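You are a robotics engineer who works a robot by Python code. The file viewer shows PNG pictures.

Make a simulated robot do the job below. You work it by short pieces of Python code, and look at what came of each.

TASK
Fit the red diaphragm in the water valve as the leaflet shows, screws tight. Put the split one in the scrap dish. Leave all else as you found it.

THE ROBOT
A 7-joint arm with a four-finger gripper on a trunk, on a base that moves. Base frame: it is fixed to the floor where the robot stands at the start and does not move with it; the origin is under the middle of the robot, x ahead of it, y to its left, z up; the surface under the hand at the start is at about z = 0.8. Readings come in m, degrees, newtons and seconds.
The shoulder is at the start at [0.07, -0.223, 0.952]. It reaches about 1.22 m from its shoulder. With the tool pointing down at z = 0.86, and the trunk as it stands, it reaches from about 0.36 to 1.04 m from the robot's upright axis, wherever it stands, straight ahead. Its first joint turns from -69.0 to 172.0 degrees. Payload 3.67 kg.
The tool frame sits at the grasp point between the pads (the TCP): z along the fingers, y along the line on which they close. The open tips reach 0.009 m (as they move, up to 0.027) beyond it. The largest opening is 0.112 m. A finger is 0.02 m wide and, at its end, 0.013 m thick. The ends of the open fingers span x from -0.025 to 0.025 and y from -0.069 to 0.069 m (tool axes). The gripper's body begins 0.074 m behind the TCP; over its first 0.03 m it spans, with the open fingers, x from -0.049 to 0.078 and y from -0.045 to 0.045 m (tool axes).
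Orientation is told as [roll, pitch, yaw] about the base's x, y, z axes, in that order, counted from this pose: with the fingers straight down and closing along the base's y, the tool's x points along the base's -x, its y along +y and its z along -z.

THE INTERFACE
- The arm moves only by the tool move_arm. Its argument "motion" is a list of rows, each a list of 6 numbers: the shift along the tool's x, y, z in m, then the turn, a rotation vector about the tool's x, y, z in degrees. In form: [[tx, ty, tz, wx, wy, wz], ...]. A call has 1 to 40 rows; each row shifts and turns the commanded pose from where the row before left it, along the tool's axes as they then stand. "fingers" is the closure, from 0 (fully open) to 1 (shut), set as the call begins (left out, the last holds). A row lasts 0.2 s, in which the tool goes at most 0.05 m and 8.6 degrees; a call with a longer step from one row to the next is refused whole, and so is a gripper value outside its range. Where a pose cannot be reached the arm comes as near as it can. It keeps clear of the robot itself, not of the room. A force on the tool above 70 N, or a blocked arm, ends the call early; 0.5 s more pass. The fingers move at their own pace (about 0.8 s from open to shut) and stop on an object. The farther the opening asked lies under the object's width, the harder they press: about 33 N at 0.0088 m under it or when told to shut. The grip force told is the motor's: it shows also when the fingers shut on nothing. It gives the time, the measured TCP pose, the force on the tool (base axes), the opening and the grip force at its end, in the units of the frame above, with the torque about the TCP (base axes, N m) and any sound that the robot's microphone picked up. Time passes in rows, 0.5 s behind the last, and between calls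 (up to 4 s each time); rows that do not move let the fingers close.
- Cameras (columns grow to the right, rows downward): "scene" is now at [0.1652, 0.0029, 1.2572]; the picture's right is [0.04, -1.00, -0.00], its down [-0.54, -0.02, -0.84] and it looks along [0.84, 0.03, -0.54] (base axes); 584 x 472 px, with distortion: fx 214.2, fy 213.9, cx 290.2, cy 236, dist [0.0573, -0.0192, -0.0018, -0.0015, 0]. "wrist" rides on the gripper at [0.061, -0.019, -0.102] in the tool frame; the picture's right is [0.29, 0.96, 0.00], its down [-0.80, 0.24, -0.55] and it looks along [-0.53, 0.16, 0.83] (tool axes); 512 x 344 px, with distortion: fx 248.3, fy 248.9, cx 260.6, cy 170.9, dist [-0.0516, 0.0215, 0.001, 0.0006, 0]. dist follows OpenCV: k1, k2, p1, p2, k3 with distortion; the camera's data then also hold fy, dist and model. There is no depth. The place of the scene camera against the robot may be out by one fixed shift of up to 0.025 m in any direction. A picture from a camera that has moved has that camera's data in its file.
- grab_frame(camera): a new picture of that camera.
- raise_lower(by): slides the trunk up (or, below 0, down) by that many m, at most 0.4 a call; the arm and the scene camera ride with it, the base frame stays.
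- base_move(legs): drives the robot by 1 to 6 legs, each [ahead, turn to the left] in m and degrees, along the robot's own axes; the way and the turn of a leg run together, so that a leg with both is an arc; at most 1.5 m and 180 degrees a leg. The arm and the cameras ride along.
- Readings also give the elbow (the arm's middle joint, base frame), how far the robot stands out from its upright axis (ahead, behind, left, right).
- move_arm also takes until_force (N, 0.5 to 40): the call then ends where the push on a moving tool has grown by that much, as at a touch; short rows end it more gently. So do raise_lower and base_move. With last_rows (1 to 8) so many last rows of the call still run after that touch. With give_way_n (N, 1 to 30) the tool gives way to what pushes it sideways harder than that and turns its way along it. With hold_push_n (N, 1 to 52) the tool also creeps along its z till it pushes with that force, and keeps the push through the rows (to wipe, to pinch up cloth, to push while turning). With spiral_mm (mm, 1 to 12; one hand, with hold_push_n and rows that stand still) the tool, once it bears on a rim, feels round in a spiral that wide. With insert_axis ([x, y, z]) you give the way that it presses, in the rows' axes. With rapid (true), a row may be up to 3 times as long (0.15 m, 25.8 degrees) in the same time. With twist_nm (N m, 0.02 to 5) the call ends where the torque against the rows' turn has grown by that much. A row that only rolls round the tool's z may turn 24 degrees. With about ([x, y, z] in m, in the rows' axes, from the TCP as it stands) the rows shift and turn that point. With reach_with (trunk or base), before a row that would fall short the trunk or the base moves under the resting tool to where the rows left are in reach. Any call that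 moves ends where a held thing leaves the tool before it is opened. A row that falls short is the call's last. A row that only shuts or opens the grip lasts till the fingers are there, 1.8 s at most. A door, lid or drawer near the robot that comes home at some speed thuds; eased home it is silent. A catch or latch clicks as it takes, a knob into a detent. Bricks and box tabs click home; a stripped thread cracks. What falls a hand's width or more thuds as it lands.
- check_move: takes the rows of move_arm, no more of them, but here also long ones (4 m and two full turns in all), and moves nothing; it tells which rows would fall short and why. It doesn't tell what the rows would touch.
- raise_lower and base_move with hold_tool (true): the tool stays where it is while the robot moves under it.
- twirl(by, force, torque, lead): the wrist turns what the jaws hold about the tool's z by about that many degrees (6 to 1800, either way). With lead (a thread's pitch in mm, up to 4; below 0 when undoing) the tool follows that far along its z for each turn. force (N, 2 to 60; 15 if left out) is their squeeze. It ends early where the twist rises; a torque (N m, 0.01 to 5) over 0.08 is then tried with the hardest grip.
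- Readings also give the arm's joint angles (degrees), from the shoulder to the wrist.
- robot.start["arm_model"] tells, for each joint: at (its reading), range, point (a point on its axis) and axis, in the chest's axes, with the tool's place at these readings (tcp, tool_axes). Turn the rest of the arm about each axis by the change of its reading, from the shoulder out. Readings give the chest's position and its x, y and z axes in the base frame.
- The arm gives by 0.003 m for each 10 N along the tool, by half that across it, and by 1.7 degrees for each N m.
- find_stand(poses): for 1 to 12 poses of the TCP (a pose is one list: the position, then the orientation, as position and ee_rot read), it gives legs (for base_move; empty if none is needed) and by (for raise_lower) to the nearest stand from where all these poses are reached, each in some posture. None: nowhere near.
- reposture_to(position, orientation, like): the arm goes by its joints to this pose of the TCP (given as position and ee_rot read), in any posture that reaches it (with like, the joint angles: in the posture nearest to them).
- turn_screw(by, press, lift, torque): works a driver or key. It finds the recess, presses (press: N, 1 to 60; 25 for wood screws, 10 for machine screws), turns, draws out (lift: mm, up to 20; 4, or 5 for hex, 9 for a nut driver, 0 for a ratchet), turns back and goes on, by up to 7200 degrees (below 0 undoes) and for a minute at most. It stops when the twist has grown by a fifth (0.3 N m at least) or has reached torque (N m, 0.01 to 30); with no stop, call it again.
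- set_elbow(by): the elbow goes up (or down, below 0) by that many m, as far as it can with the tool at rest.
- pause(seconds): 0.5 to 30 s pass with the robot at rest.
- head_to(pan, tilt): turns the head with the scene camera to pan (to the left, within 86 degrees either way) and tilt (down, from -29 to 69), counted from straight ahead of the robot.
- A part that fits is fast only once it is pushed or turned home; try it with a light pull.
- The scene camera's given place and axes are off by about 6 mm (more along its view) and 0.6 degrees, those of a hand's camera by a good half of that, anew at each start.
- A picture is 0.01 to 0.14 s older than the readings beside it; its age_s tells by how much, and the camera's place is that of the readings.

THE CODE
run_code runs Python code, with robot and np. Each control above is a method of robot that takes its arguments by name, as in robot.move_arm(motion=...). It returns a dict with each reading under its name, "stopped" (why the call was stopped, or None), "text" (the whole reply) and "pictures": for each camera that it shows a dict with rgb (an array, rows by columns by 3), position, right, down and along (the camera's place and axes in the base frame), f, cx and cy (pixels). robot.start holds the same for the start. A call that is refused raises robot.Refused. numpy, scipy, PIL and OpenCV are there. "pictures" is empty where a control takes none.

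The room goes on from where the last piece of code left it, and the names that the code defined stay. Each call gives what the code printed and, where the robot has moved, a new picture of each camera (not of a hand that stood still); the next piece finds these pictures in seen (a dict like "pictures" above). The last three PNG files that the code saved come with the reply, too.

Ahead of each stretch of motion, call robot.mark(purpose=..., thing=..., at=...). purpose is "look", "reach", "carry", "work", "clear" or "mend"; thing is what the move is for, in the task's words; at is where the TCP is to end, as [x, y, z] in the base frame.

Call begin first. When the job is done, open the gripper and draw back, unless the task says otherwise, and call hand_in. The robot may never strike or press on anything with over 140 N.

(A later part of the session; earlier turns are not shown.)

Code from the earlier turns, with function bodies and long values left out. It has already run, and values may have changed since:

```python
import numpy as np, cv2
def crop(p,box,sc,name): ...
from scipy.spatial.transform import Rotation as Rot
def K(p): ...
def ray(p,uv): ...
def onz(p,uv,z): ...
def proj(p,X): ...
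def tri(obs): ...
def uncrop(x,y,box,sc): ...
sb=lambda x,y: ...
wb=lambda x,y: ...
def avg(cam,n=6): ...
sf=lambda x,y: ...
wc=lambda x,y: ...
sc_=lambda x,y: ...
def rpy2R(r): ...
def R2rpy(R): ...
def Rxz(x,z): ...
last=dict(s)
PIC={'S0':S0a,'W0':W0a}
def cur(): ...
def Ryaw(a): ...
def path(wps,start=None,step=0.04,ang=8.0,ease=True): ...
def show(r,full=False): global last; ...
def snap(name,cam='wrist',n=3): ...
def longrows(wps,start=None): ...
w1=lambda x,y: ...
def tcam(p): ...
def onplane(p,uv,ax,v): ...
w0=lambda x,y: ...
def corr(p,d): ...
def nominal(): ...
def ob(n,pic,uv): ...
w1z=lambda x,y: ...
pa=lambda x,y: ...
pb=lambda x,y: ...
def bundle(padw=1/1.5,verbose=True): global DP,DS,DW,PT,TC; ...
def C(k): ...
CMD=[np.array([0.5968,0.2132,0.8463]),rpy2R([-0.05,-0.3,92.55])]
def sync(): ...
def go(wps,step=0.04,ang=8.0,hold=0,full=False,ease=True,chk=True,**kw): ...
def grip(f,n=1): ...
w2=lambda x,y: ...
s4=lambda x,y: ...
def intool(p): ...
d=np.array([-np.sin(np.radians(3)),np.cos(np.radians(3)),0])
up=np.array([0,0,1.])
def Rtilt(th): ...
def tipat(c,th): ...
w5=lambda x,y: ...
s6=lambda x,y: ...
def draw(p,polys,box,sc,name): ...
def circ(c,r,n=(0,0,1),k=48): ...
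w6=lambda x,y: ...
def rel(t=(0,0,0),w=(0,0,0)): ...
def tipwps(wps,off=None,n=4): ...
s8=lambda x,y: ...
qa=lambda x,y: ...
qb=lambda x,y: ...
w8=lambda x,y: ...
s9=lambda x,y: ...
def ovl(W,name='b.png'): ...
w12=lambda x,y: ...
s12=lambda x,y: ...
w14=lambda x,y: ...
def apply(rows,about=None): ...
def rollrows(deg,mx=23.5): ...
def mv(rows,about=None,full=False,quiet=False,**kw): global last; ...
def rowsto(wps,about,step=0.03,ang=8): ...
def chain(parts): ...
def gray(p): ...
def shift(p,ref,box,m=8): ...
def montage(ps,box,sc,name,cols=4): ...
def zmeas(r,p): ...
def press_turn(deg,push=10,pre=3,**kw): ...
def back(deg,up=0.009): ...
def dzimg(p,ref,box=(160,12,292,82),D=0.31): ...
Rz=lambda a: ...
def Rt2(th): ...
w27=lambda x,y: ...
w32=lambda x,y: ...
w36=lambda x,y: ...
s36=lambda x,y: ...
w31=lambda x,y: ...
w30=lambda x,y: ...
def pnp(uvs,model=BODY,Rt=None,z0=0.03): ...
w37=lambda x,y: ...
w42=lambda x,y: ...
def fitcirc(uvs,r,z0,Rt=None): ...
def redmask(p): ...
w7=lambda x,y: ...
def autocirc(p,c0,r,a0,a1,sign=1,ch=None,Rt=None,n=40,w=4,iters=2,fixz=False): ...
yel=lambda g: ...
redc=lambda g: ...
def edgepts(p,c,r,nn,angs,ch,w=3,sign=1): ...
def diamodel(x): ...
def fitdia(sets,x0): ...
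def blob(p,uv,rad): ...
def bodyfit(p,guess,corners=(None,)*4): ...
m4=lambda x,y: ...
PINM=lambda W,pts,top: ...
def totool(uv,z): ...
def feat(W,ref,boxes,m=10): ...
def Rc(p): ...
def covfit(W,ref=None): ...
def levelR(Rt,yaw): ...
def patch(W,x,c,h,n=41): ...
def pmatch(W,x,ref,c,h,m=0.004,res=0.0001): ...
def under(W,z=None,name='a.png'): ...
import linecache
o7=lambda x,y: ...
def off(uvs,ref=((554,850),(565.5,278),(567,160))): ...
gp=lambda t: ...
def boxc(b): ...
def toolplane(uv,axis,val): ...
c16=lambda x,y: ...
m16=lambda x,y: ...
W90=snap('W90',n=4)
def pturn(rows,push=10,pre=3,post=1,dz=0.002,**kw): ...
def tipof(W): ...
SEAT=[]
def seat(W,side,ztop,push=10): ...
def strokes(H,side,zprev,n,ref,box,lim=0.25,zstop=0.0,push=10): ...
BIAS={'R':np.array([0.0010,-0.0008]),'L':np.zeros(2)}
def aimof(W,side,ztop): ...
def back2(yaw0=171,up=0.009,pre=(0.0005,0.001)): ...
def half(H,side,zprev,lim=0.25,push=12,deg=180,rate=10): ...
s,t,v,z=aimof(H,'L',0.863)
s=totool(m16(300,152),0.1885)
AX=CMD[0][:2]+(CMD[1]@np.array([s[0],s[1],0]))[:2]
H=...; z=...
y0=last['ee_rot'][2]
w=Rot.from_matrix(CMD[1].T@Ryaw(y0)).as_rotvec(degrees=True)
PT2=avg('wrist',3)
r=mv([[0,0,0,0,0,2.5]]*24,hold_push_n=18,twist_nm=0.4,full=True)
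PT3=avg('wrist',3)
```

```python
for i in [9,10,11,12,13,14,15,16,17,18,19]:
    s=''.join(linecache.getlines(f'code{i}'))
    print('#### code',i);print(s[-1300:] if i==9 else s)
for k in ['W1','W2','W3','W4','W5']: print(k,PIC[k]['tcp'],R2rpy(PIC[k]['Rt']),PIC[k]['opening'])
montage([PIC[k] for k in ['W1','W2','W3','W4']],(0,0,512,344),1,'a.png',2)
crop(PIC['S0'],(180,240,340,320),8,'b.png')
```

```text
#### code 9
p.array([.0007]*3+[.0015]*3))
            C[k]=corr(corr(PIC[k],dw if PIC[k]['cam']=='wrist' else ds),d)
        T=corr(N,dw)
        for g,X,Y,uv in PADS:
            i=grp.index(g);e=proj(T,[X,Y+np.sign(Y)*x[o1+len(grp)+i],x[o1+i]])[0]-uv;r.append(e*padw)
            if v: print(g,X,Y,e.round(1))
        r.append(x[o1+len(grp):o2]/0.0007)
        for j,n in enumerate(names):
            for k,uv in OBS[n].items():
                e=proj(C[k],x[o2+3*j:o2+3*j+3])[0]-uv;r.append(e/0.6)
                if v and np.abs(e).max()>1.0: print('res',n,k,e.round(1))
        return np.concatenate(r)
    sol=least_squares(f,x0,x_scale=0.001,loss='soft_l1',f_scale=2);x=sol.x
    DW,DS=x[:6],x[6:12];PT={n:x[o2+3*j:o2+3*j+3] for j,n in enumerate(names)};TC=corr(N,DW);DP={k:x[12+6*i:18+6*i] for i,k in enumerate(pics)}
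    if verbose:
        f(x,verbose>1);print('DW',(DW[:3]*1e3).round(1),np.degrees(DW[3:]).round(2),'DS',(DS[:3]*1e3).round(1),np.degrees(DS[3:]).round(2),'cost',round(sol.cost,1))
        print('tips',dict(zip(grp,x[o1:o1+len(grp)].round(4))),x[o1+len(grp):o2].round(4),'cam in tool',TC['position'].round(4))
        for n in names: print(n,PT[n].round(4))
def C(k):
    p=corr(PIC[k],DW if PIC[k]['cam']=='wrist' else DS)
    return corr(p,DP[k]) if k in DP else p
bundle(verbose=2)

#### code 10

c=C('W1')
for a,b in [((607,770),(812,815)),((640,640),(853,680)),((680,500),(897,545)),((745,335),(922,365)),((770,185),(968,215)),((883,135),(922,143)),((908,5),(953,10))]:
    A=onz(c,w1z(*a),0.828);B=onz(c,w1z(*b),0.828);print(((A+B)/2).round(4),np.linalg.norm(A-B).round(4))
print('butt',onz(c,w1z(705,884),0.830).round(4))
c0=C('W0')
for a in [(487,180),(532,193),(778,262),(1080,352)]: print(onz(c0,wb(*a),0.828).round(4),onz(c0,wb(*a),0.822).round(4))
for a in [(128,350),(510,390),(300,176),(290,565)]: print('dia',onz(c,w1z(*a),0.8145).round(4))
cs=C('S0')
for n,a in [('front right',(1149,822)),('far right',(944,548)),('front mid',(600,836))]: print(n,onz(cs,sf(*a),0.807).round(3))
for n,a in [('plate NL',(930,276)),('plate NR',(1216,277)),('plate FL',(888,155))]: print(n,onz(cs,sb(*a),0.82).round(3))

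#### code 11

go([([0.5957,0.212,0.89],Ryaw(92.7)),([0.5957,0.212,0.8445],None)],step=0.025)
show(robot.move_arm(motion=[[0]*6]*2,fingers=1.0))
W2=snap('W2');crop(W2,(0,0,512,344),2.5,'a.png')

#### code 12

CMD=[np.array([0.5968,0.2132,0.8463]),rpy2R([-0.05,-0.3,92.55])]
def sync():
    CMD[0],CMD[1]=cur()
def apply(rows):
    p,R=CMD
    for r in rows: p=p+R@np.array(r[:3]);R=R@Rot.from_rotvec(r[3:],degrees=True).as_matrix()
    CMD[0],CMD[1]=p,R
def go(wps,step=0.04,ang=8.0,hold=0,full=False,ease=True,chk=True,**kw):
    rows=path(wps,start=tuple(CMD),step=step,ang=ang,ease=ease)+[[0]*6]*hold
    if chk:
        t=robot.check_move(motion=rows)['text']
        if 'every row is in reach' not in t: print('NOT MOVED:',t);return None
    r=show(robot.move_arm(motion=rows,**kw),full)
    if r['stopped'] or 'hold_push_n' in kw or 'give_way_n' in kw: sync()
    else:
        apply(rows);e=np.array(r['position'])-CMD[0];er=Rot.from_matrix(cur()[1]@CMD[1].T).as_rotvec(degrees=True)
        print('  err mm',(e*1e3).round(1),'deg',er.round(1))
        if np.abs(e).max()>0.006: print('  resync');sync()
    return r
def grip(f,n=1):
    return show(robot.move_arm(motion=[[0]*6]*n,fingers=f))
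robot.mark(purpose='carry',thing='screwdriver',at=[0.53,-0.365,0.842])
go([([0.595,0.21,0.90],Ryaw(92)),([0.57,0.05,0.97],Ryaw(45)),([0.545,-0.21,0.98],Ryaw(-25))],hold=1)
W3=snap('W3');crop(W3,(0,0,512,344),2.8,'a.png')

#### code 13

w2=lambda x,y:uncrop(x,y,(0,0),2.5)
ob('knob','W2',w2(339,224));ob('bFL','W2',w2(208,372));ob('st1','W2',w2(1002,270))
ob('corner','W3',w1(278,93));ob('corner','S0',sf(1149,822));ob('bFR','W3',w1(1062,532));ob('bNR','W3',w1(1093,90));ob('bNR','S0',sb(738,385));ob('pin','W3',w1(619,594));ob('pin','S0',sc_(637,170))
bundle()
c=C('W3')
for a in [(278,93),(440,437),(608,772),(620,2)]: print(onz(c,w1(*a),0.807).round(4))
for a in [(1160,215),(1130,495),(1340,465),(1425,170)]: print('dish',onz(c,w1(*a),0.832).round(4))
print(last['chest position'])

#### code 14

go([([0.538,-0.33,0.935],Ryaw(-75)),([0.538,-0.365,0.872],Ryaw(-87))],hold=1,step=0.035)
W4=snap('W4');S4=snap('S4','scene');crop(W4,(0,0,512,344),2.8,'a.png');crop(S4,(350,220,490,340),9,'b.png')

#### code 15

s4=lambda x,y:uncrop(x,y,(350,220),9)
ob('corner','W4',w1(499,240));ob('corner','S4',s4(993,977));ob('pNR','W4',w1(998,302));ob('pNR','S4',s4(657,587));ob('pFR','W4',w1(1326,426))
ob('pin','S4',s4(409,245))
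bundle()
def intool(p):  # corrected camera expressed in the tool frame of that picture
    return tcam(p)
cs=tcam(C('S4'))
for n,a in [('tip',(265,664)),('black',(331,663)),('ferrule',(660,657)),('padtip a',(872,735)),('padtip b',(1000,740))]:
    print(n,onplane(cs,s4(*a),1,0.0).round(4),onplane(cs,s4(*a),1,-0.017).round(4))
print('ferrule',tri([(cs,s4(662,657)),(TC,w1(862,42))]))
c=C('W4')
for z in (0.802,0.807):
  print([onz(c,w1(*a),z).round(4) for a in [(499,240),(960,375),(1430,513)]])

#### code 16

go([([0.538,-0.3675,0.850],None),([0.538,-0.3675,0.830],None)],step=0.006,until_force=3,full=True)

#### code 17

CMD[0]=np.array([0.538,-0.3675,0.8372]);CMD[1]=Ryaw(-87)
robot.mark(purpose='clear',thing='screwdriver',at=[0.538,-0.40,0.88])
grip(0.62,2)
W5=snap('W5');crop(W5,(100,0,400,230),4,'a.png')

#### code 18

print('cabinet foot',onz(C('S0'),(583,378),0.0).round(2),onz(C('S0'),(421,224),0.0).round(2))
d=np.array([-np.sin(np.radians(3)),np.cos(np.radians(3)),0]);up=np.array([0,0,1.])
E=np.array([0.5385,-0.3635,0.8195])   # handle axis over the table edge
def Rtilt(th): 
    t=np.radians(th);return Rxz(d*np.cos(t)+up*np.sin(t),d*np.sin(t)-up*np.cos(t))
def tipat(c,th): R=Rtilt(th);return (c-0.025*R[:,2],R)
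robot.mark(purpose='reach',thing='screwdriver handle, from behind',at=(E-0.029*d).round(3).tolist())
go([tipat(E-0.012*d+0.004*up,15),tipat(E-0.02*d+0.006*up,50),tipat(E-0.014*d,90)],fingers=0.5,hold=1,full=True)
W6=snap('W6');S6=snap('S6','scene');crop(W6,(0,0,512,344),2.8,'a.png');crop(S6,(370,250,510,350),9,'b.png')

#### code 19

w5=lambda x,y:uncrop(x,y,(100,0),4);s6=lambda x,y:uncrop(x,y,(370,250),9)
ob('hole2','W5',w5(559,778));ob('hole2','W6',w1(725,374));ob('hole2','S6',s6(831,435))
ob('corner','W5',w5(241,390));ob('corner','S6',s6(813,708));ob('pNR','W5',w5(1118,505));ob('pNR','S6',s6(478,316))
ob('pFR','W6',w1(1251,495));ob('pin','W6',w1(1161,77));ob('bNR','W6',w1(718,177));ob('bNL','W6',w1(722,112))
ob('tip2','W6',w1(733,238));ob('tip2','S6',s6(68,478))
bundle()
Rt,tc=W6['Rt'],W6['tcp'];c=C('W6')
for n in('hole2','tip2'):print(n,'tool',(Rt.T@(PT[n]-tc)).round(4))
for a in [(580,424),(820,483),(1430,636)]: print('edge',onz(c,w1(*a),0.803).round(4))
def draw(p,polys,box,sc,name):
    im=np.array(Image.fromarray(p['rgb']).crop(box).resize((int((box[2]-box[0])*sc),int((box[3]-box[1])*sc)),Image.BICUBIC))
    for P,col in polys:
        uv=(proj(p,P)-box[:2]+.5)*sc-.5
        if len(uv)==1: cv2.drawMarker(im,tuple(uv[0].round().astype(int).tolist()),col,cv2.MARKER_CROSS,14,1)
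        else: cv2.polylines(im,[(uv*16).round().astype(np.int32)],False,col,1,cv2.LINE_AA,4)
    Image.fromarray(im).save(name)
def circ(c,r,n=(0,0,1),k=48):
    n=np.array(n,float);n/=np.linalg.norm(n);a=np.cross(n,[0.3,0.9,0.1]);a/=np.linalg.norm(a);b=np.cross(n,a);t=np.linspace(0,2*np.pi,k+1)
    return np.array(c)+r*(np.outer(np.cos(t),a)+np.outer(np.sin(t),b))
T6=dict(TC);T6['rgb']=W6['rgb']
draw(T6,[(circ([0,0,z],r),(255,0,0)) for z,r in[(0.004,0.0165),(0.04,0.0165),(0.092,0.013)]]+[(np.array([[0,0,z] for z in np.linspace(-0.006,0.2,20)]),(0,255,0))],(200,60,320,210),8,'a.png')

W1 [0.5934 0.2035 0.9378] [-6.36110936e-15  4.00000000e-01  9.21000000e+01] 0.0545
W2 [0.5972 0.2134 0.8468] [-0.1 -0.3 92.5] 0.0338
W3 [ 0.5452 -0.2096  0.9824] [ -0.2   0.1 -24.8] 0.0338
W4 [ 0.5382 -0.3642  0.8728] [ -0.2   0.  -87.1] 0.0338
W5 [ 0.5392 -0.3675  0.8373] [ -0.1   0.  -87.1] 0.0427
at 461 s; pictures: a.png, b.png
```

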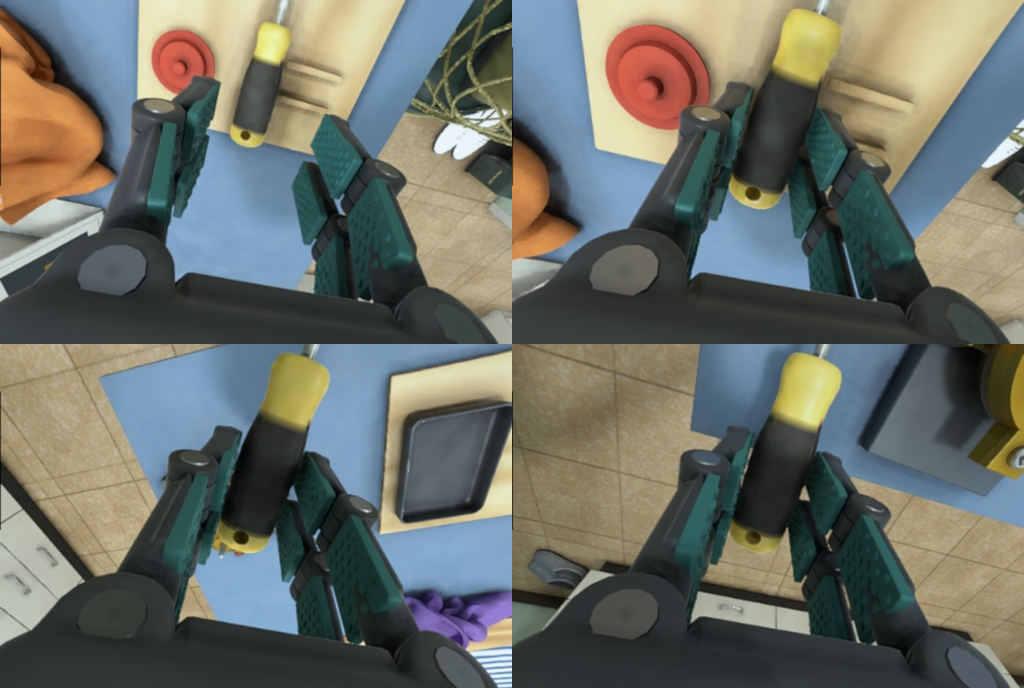

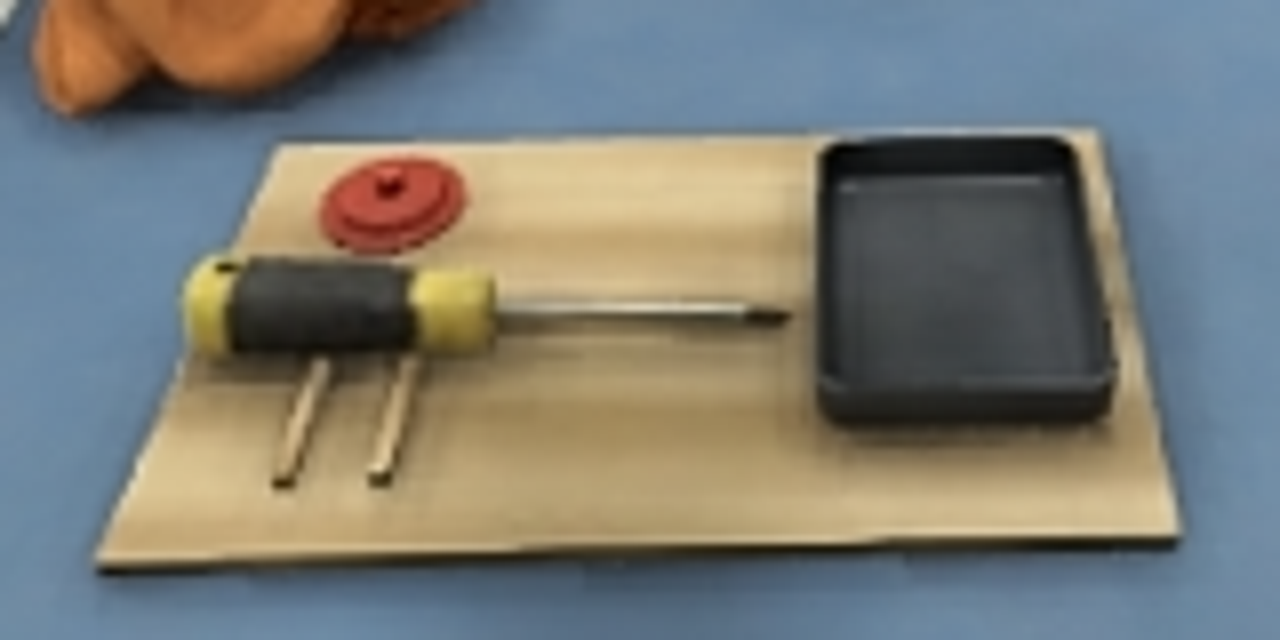

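```python
sync();p0=CMD[0].copy();TIP=np.array([0,0,0.191])
PLACE=np.array([0.541,-0.3965,0.8185]);tipP=PLACE+Rt2(86.4)@TIP
robot.mark(purpose='carry',thing='screwdriver to the table edge',at=PLACE.round(3).tolist())
t0=CMD[0]+CMD[1]@TIP
wps=tipwps([(t0+[0,0,0.014],None),([0.622,-0.213,0.888],Ryaw(32)),([0.57,-0.21,0.885],Rt2(18)),([0.536,-0.207,0.85],Rt2(55)),(tipP+[0,-0.001,0.012],Rt2(86.4))])
r=go(wps,hold=2,full=True)
W95=snap('W95');S95=snap('S95','scene',4);ovl(W95,'a.png');crop(S95,(340,255,510,360),7,'b.png')
```

```text
t: 465.2
position: [0.5397, -0.3976, 0.8317]
ee_rot: [86.2, 0.1, 2.7]
ft_force: [-1.0, 0.3, -1.6]
mean force: [-0.04, -0.08, -1.1]
torque: [-0.07, -0.01, -0.01]
opening: 0.032
gripper_force: 32.1
joint angles: [145.5, 85.5, 11.1, 108.3, -0.2, -71.8, -23.3]
elbow: [0.125, -0.7402, 1.039]
joints allow a turn about the tool's z of: [260.0, -150.0]
trunk travel left (down, up): [-0.469, 0.371]
robot x, y, heading: [-0.0006, -0.0014, -0.3]
stands out: [0.611, 0.28, 0.3, 0.819]
chest position: [-0.0004, -0.0013, 1.0205]
chest axes: [[1.0, 0.0001, -0.0001], [-0.0001, 1.0, 0.0008], [0.0001, -0.0008, 1.0]]
head pan, tilt: [2.2, 32.9]
stops so far: 1
  err mm [-1.3 -0.1  1.2] deg [-0.2  0.1 -0.3]
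at 465 s; pictures: scene, wrist, a.png, b.png
```

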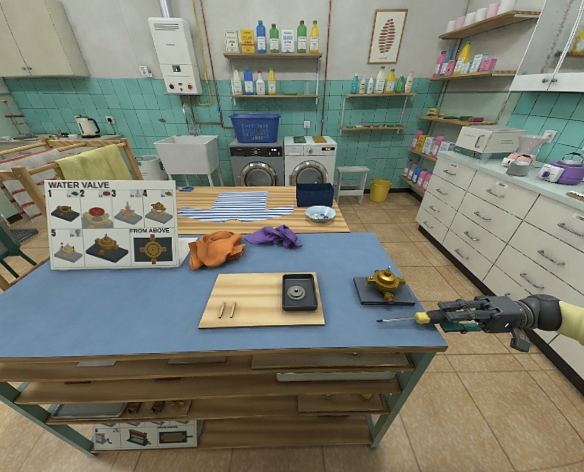

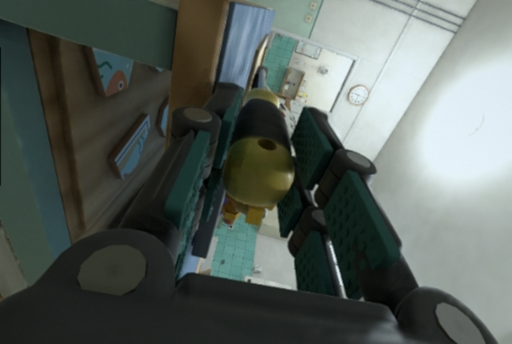

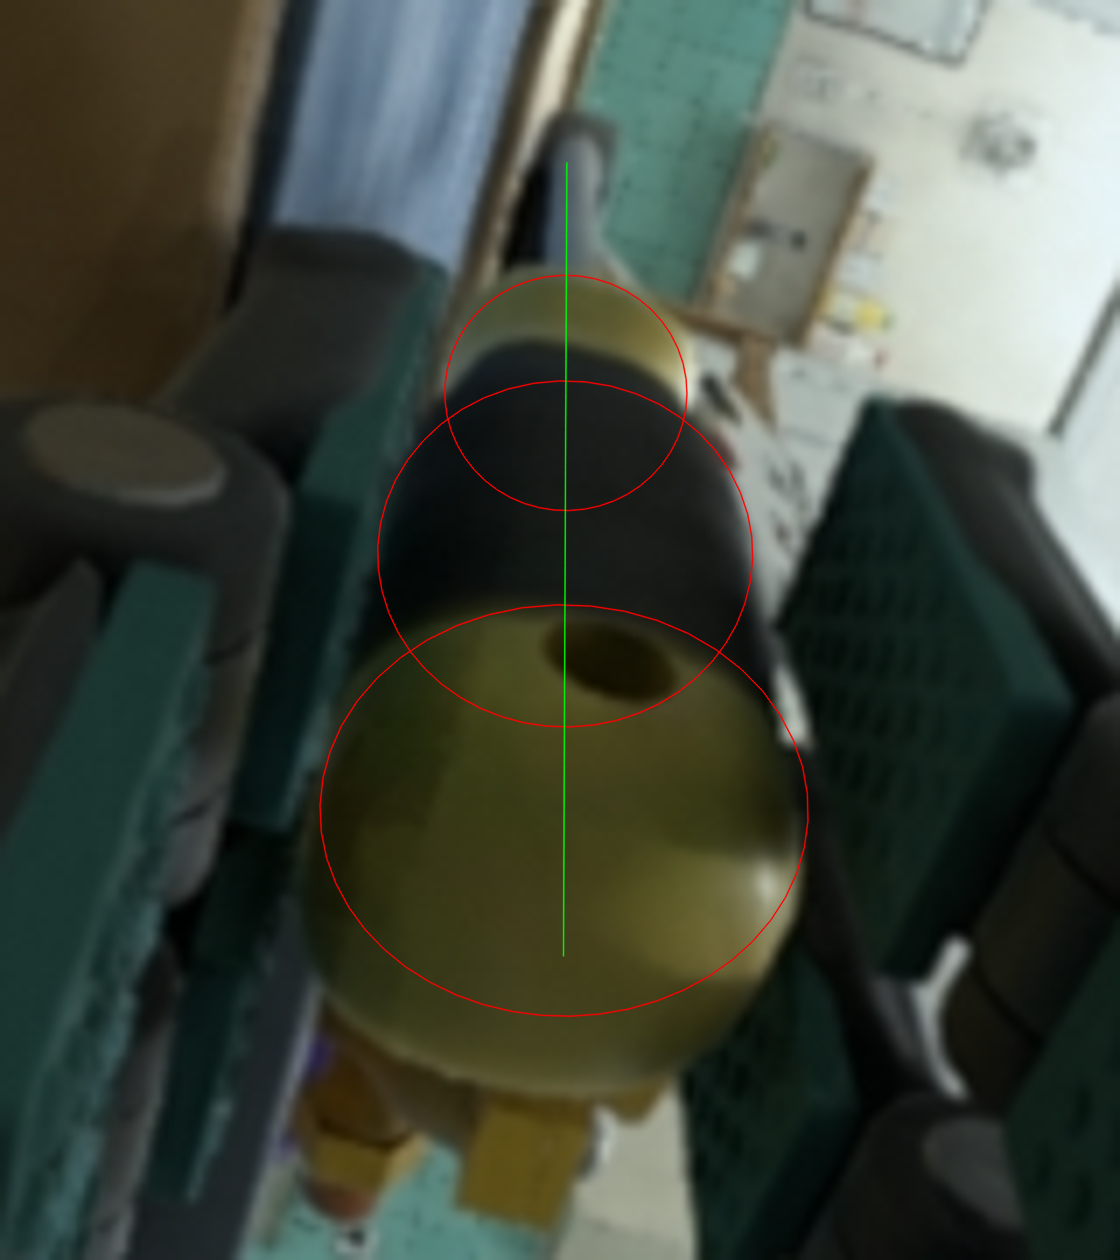

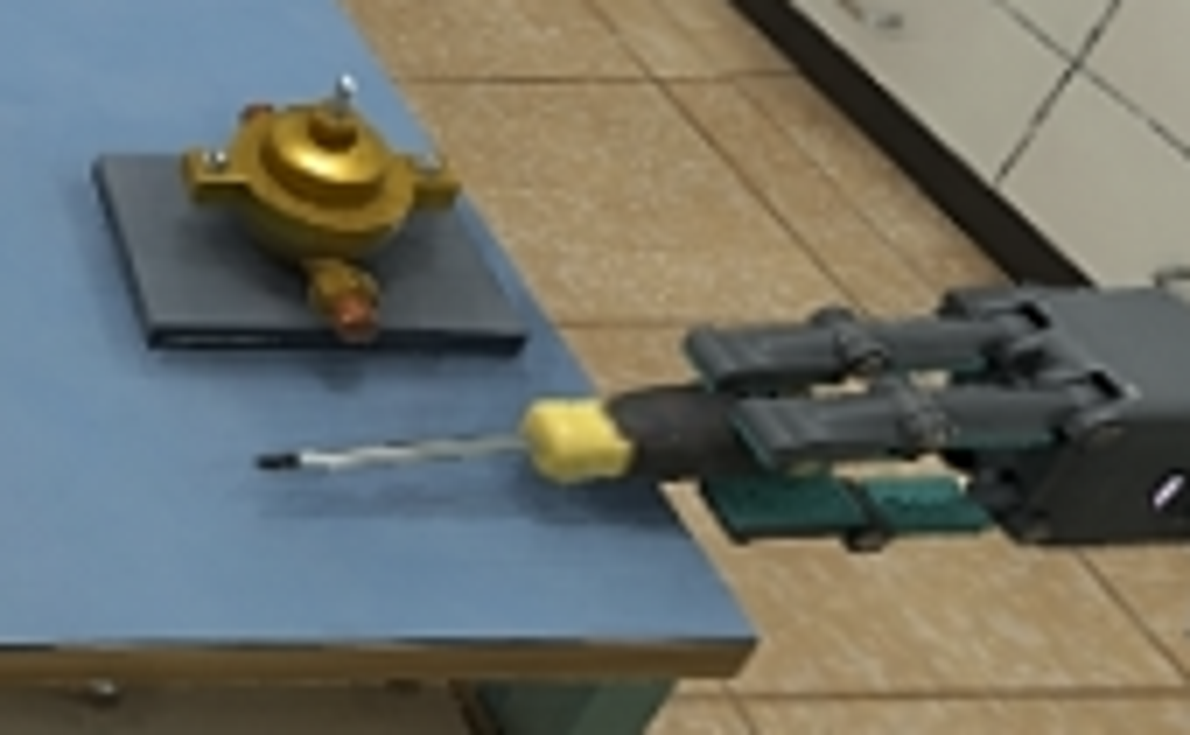

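```python
p0=CMD[0].copy()
r=mv(chain([('to',[(p0+[0,0.001,-0.006],None),(p0+[0,0.001,-0.019],None)],0.003)]),until_force=2.5)
CMD[0]=np.array([p0[0],p0[1]+0.001,r['position'][2]])
if r['stopped'] and r['position'][2]<0.822:
    robot.mark(purpose='clear',thing='screwdriver',at=[0.542,-0.42,0.82])
    grip(0.58,2)
W96=snap('W96');S96=snap('S96','scene',4);ovl(W96,'a.png');crop(S96,(340,255,510,360),7,'b.png')
```

```text
{'t': 467.2, 'position': [0.5393, -0.3965, 0.8197], 'ee_rot': [86.2, 0.1, 2.7], 'ft_force': [-0.3, 0.4, -0.4], 'torque': [-0.03, 0.02, 0.03], 'opening': 0.032, 'gripper_force': 33.8, 'joint angles': [143.0, 84.1, 11.2, 107.9, 1.2, -71.7, -26.2], 'elbow': [0.1325, -0.7376, 1.0476]} {'stopped': "stopped in row 7: the force on the tool changed by as much as was asked; the commanded pose now lies on the row's line, as far along as the tool got", "joints allow a turn about the tool's z of": [260.0, -150.0], 'stops so far': 1, 'stopped in row 7': "the force on the tool changed by as much as was asked; the commanded pose now lies on the row's line, as far along as the tool got"}
  err mm [-1.7  0.   8.2] deg [-0.2  0.1 -0.3]
{'t': 467.9, 'position': [0.5394, -0.3962, 0.8193], 'ee_rot': [86.3, 0.1, 2.7], 'ft_force': [0.2, 0.2, -0.7], 'torque': [0.0, 0.0, -0.02], 'opening': 0.0465, 'gripper_force': 0.0, 'joint angles': [142.8, 84.0, 11.3, 107.9, 1.4, -71.7, -26.4], 'elbow': [0.137, -0.7393, 1.0468]} {'stopped': None, 'mean force': [-0.26, 0.2, -0.26], "joints allow a turn about the tool's z of": [260.0, -150.0], 'stops so far': 1}
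at 468 s; pictures: scene, wrist, a.png, b.png
```

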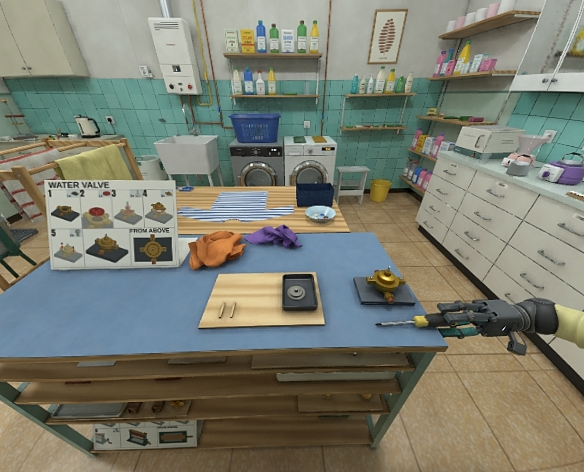

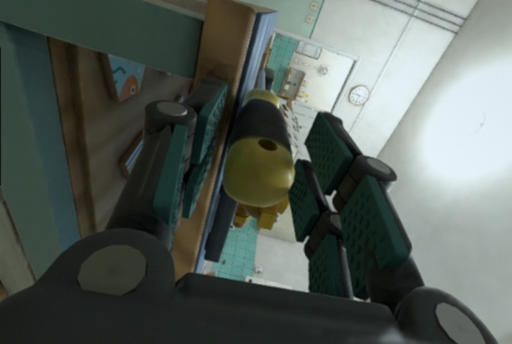

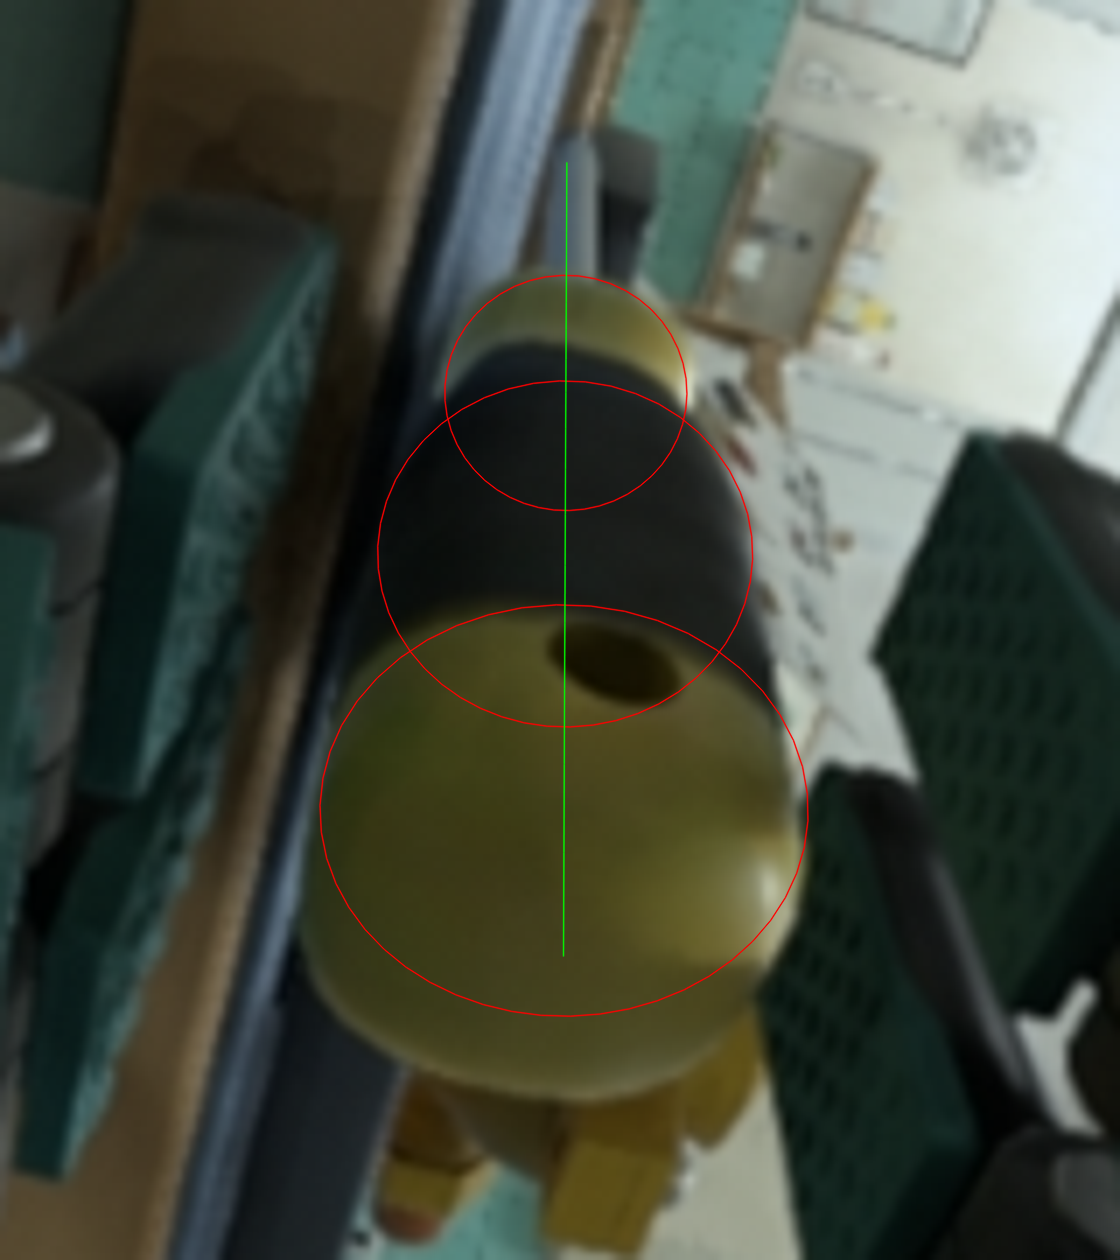

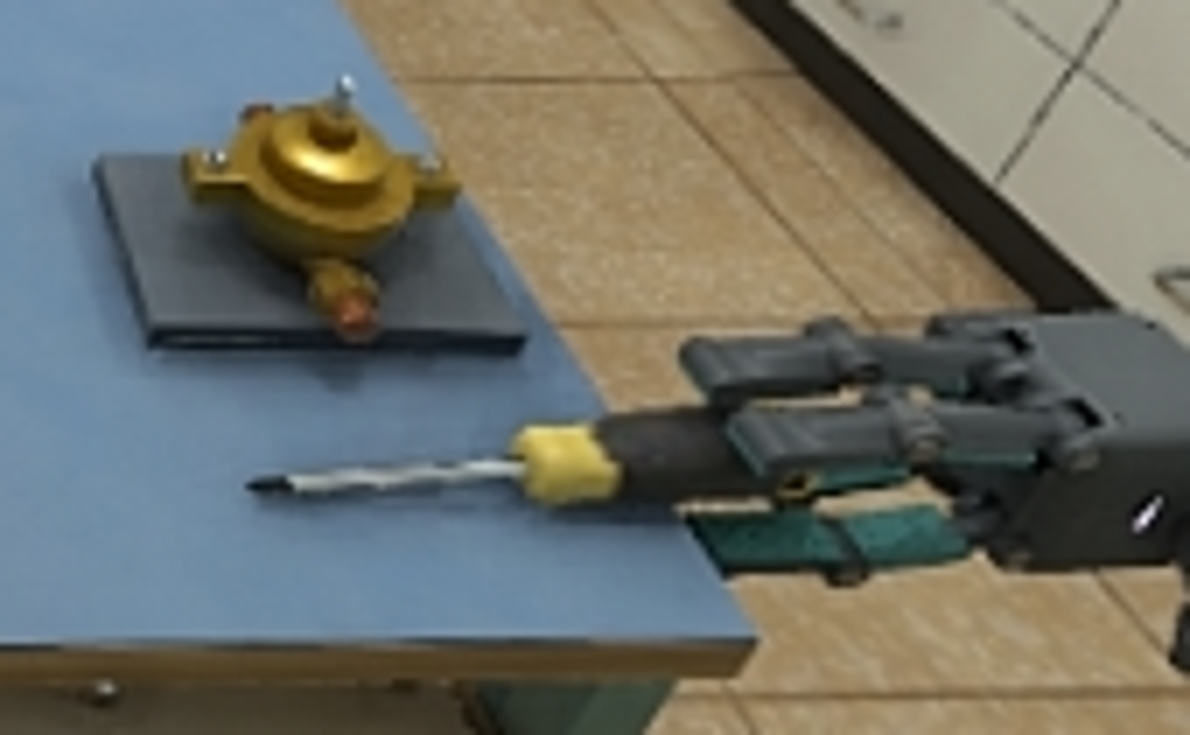

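```python
TG=np.array([0.5392,-0.3695,0.8372]);RG=Ryaw(-85.8)
robot.mark(purpose='reach',thing='screwdriver, from above',at=TG.round(3).tolist())
wps=[rel((0,0,-0.03)),rel((0,0.003,-0.056)),([0.546,-0.452,0.868],Rt2(65)@Rz(24)),([0.542,-0.408,0.895],Rt2(25)@Rz(68)),(TG+[0,0,0.04],RG),(TG+[0,0,0.012],RG)]
rows=path(wps,start=tuple(CMD));p,R=CMD[0].copy(),CMD[1].copy()
FP=np.array([[sx*x,sy*y,z] for sx in(-1,1) for sy in(-1,1) for x in(0.005,0.015,0.025) for y in(0.0235,0.037) for z in(0.027,0.013,0.0)])
B0=np.array([0.5422,-0.4125,0.82]);a0=np.array([-0.073,0.995,-0.063]);cl=[]
for q in rows:
    p=p+R@np.array(q[:3]);R=R@Rot.from_rotvec(q[3:],degrees=True).as_matrix();X=p+FP@R.T-B0;s_=np.clip(X@a0,0.012,0.1)
    cl.append(round(float(np.linalg.norm(X-s_[:,None]*a0,axis=1).min()-0.017)*1e3))
print(cl)
if min(cl)>=4:
    r=go(wps,hold=1,fingers=0.55)
    W97=snap('W97');montage([PIC['W5'],W97],(100,0,400,230),3,'a.png')
```

```text
[7, 15, 14, 15, 18, 23, 27, 28, 29, 29, 29, 30, 30, 30, 28, 26, 24, 18, 7]
{'t': 472.3, 'position': [0.5372, -0.3708, 0.8472], 'ee_rot': [0.0, 0.0, -86.0], 'ft_force': [0.3, -0.1, 0.0], 'torque': [-0.01, 0.03, -0.01], 'opening': 0.0498, 'gripper_force': 0.1, 'joint angles': [143.7, 71.1, 35.9, 129.7, -79.4, -78.9, 135.7], 'elbow': [0.2036, -0.7096, 1.1548]} {'stopped': None, "joints allow a turn about the tool's z of": [140.0, -300.0], 'stops so far': 1}
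  err mm [-2.  -1.3 -2. ] deg [ 0.   0.  -0.2]
at 472 s; pictures: scene, wrist, a.png
```

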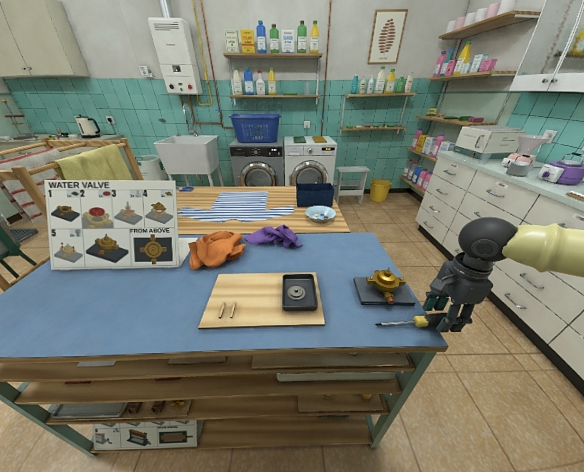

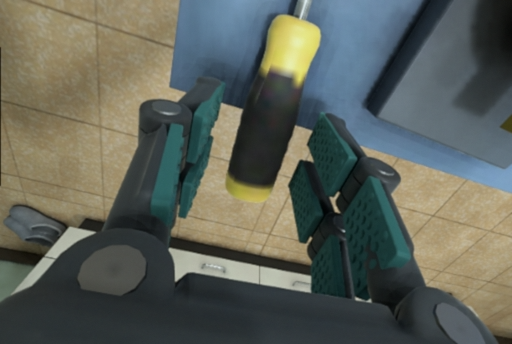

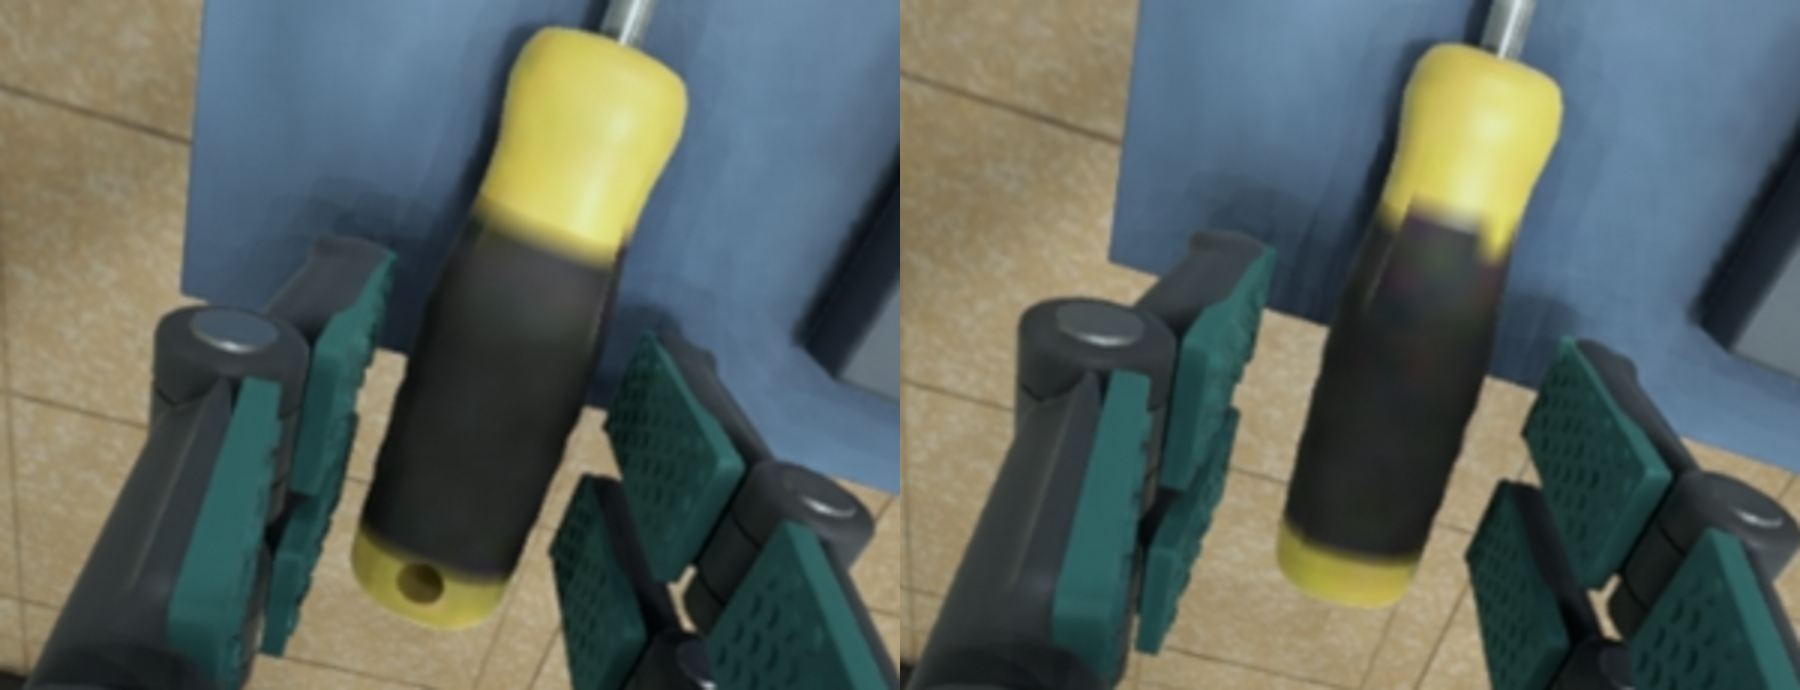

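```python
Rb=Rz(1.2)
def tipat2(c,th): R=Rb@Rtilt(th);return (np.array(c)-0.025*R[:,2],R)
E2=np.array([0.5402,-0.3655,0.8200]);d2=Rb@d
IN=(np.array([0.5425,-0.3965,0.8200]),Rb@Rtilt(86.4))
robot.mark(purpose='mend',thing='screwdriver, rolled back to how it lay',at=IN[0].round(3).tolist())
wps=[tipat2(E2-0.012*d2+0.005*up,15),tipat2(E2-0.018*d2+0.005*up,50),IN]
rest=[(IN[0]+[0,0,0.006],IN[1]),(IN[0]+[0,0,0.006],IN[1]@Rz(90)),(IN[0]-0.056*d2,None),([0.546,-0.452,0.868],Rtilt(65)@Rz(66)),([0.542,-0.408,0.895],Rtilt(25)@Rz(22)),(TG+[0,0,0.04],RG),(TG,RG)]
print(robot.check_move(motion=longrows(wps+rest,start=(CMD[0].copy(),CMD[1].copy())))['text'])
```

```text
every row is in reach
at 472 s; pictures: scene, wrist
```

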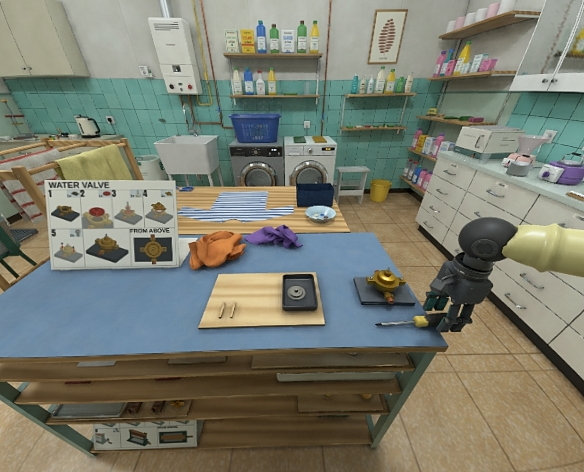

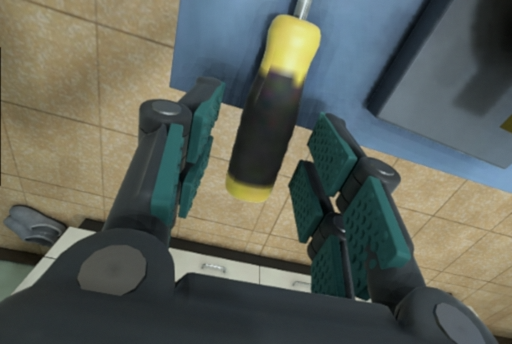

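```python
rows=path(wps,start=tuple(CMD));p,R=CMD[0].copy(),CMD[1].copy();cl=[]
FP=np.array([[sx*x,sy*y,z] for sx in(-1,1) for sy in(-1,1) for x in(0.005,0.015,0.025) for y in(0.0245,0.038) for z in(0.027,0.013,0.0)])
for q in rows:
    p=p+R@np.array(q[:3]);R=R@Rot.from_rotvec(q[3:],degrees=True).as_matrix();X=p+FP@R.T
    cl.append(round(float(np.maximum(X[:,2]-0.8015,(-0.364+(X[:,0]-0.54)*0.052)-X[:,1]).min())*1e3))
print(cl)
if min(cl)>=3:
    r=go(wps,hold=2,full=True)
    W98=snap('W98');ovl(W98,'a.png');S98=snap('S98','scene');crop(S98,(340,255,510,360),7,'b.png')
```

```text
[20, 20, 20, 20, 22, 22, 20, 18, 17, 14, 9, 6]
t: 475.2
position: [0.5407, -0.3964, 0.8195]
ee_rot: [0.4, 86.4, -85.6]
ft_force: [-1.2, 0.2, 0.6]
mean force: [-0.08, 0.13, 0.13]
torque: [-0.01, 0.0, 0.01]
opening: 0.0498
gripper_force: 0.0
joint angles: [129.9, 85.3, 25.8, 107.1, -0.8, -73.0, 65.8]
elbow: [0.1389, -0.7388, 1.0321]
joints allow a turn about the tool's z of: [170.0, -240.0]
trunk travel left (down, up): [-0.468, 0.372]
robot x, y, heading: [-0.0006, -0.0014, -0.3]
stands out: [0.618, 0.28, 0.3, 0.818]
chest position: [-0.0004, -0.0013, 1.0209]
chest axes: [[1.0, -0.0002, -0.0001], [0.0002, 1.0, 0.0008], [0.0001, -0.0008, 1.0]]
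head pan, tilt: [2.2, 32.9]
stops so far: 1
  err mm [-1.8  0.1 -0.5] deg [ 0.  -0.  -0.2]
at 475 s; pictures: scene, wrist, a.png, b.png
```

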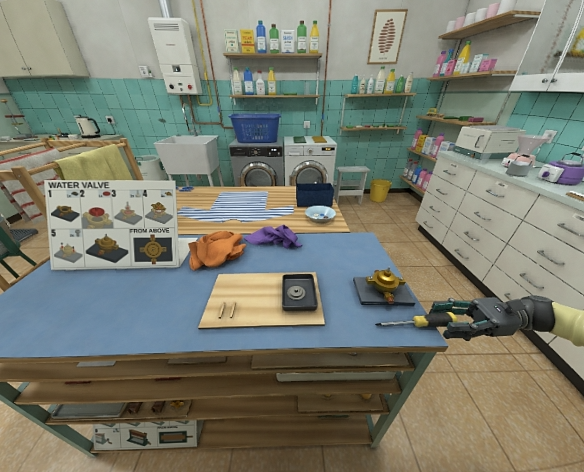

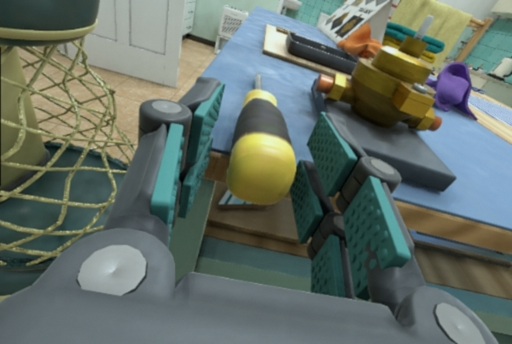

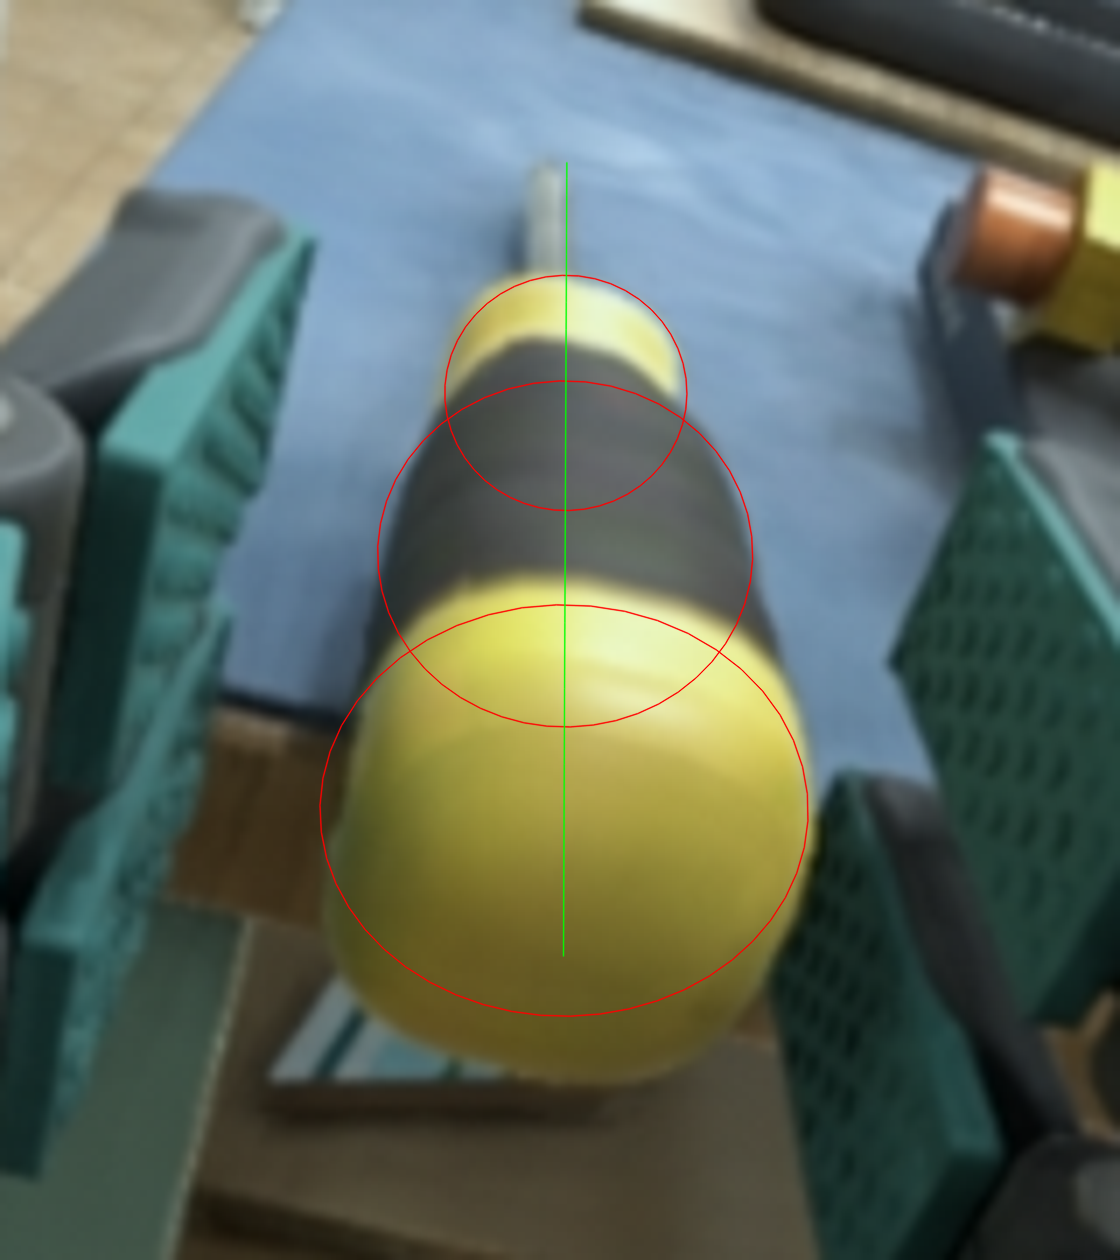

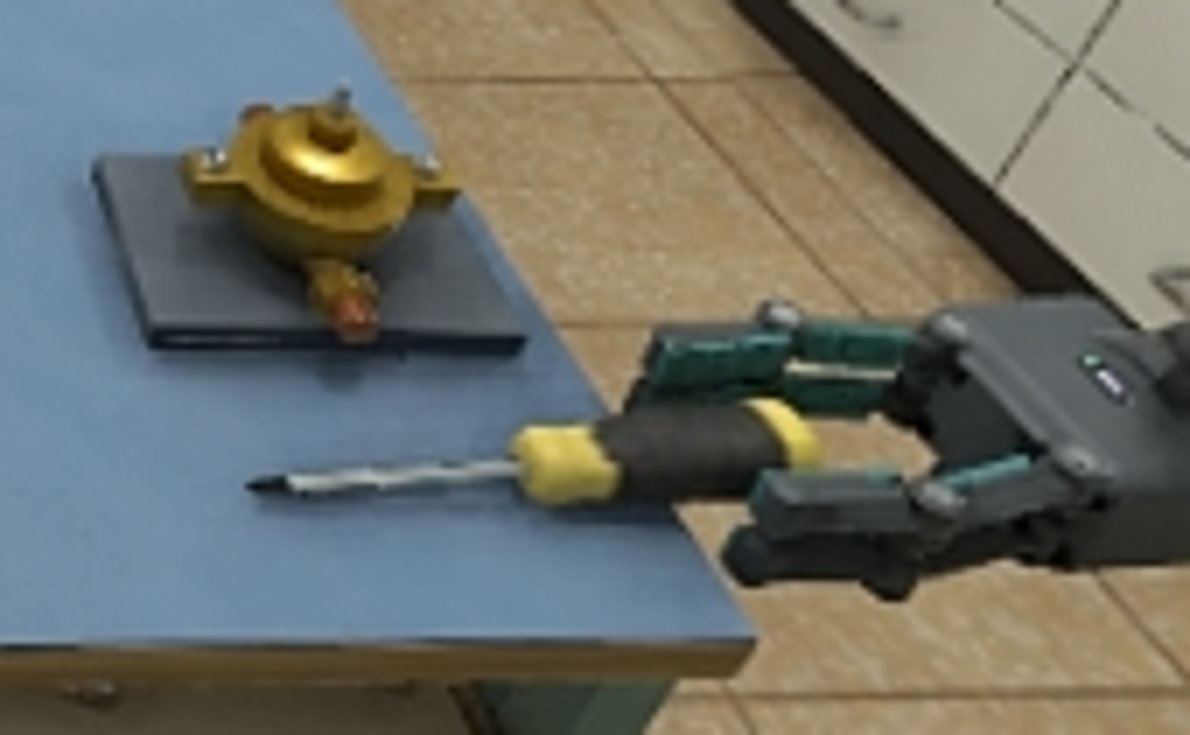

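```python
montage([PIC['W7'],W98],(300,5,470,200),5,'c.png')
grip(1.0,1)
p0=CMD[0].copy()
rows=chain([('to',[(p0+[0,-0.001,0.008],None)],0.008),('rows',[[0,0,0,0,0,15]]*6),('hold',1)])
r=mv(rows)
W99=snap('W99');ovl(W99,'a.png')
if abs(last['opening']-0.032)<0.003 and not r['stopped']:
    r=mv(chain([('to',[(p0+[0,-0.0005,-0.006],None)],0.003)]),until_force=2.5)
    if r['stopped']: CMD[0]=np.array([p0[0],p0[1]-0.0005,r['position'][2]+0.0005])
S99=snap('S99','scene');crop(S99,(340,255,510,360),7,'b.png')
```

```text
{'t': 476.0, 'position': [0.5422, -0.3963, 0.8184], 'ee_rot': [-0.1, 86.6, -86.1], 'ft_force': [0.3, 0.0, 1.4], 'torque': [0.03, 0.0, 0.02], 'opening': 0.0284, 'gripper_force': 32.6, 'joint angles': [129.7, 85.1, 25.8, 107.0, -0.5, -73.1, 65.5], 'elbow': [0.1373, -0.7407, 1.0348]} {'stopped': None, 'mean force': [-0.1, -0.16, 0.58], "joints allow a turn about the tool's z of": [170.0, -240.0], 'stops so far': 1}
{'t': 478.4, 'position': [0.542, -0.3972, 0.8258], 'ee_rot': [-86.5, 0.1, -175.8], 'ft_force': [-0.2, 0.0, -0.4], 'torque': [-0.08, -0.03, 0.02], 'opening': 0.0284, 'gripper_force': 32.7, 'joint angles': [140.0, 83.6, 15.0, 107.3, 1.2, -73.3, 154.4], 'elbow': [0.1418, -0.7383, 1.0482]} {'stopped': None, "joints allow a turn about the tool's z of": [80.0, -330.0], 'stops so far': 1}
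  err mm [-0.5  0.3 -2.2] deg [ 0.1 -0.1  0. ]
at 478 s; pictures: scene, wrist, c.png, a.png, b.png
```

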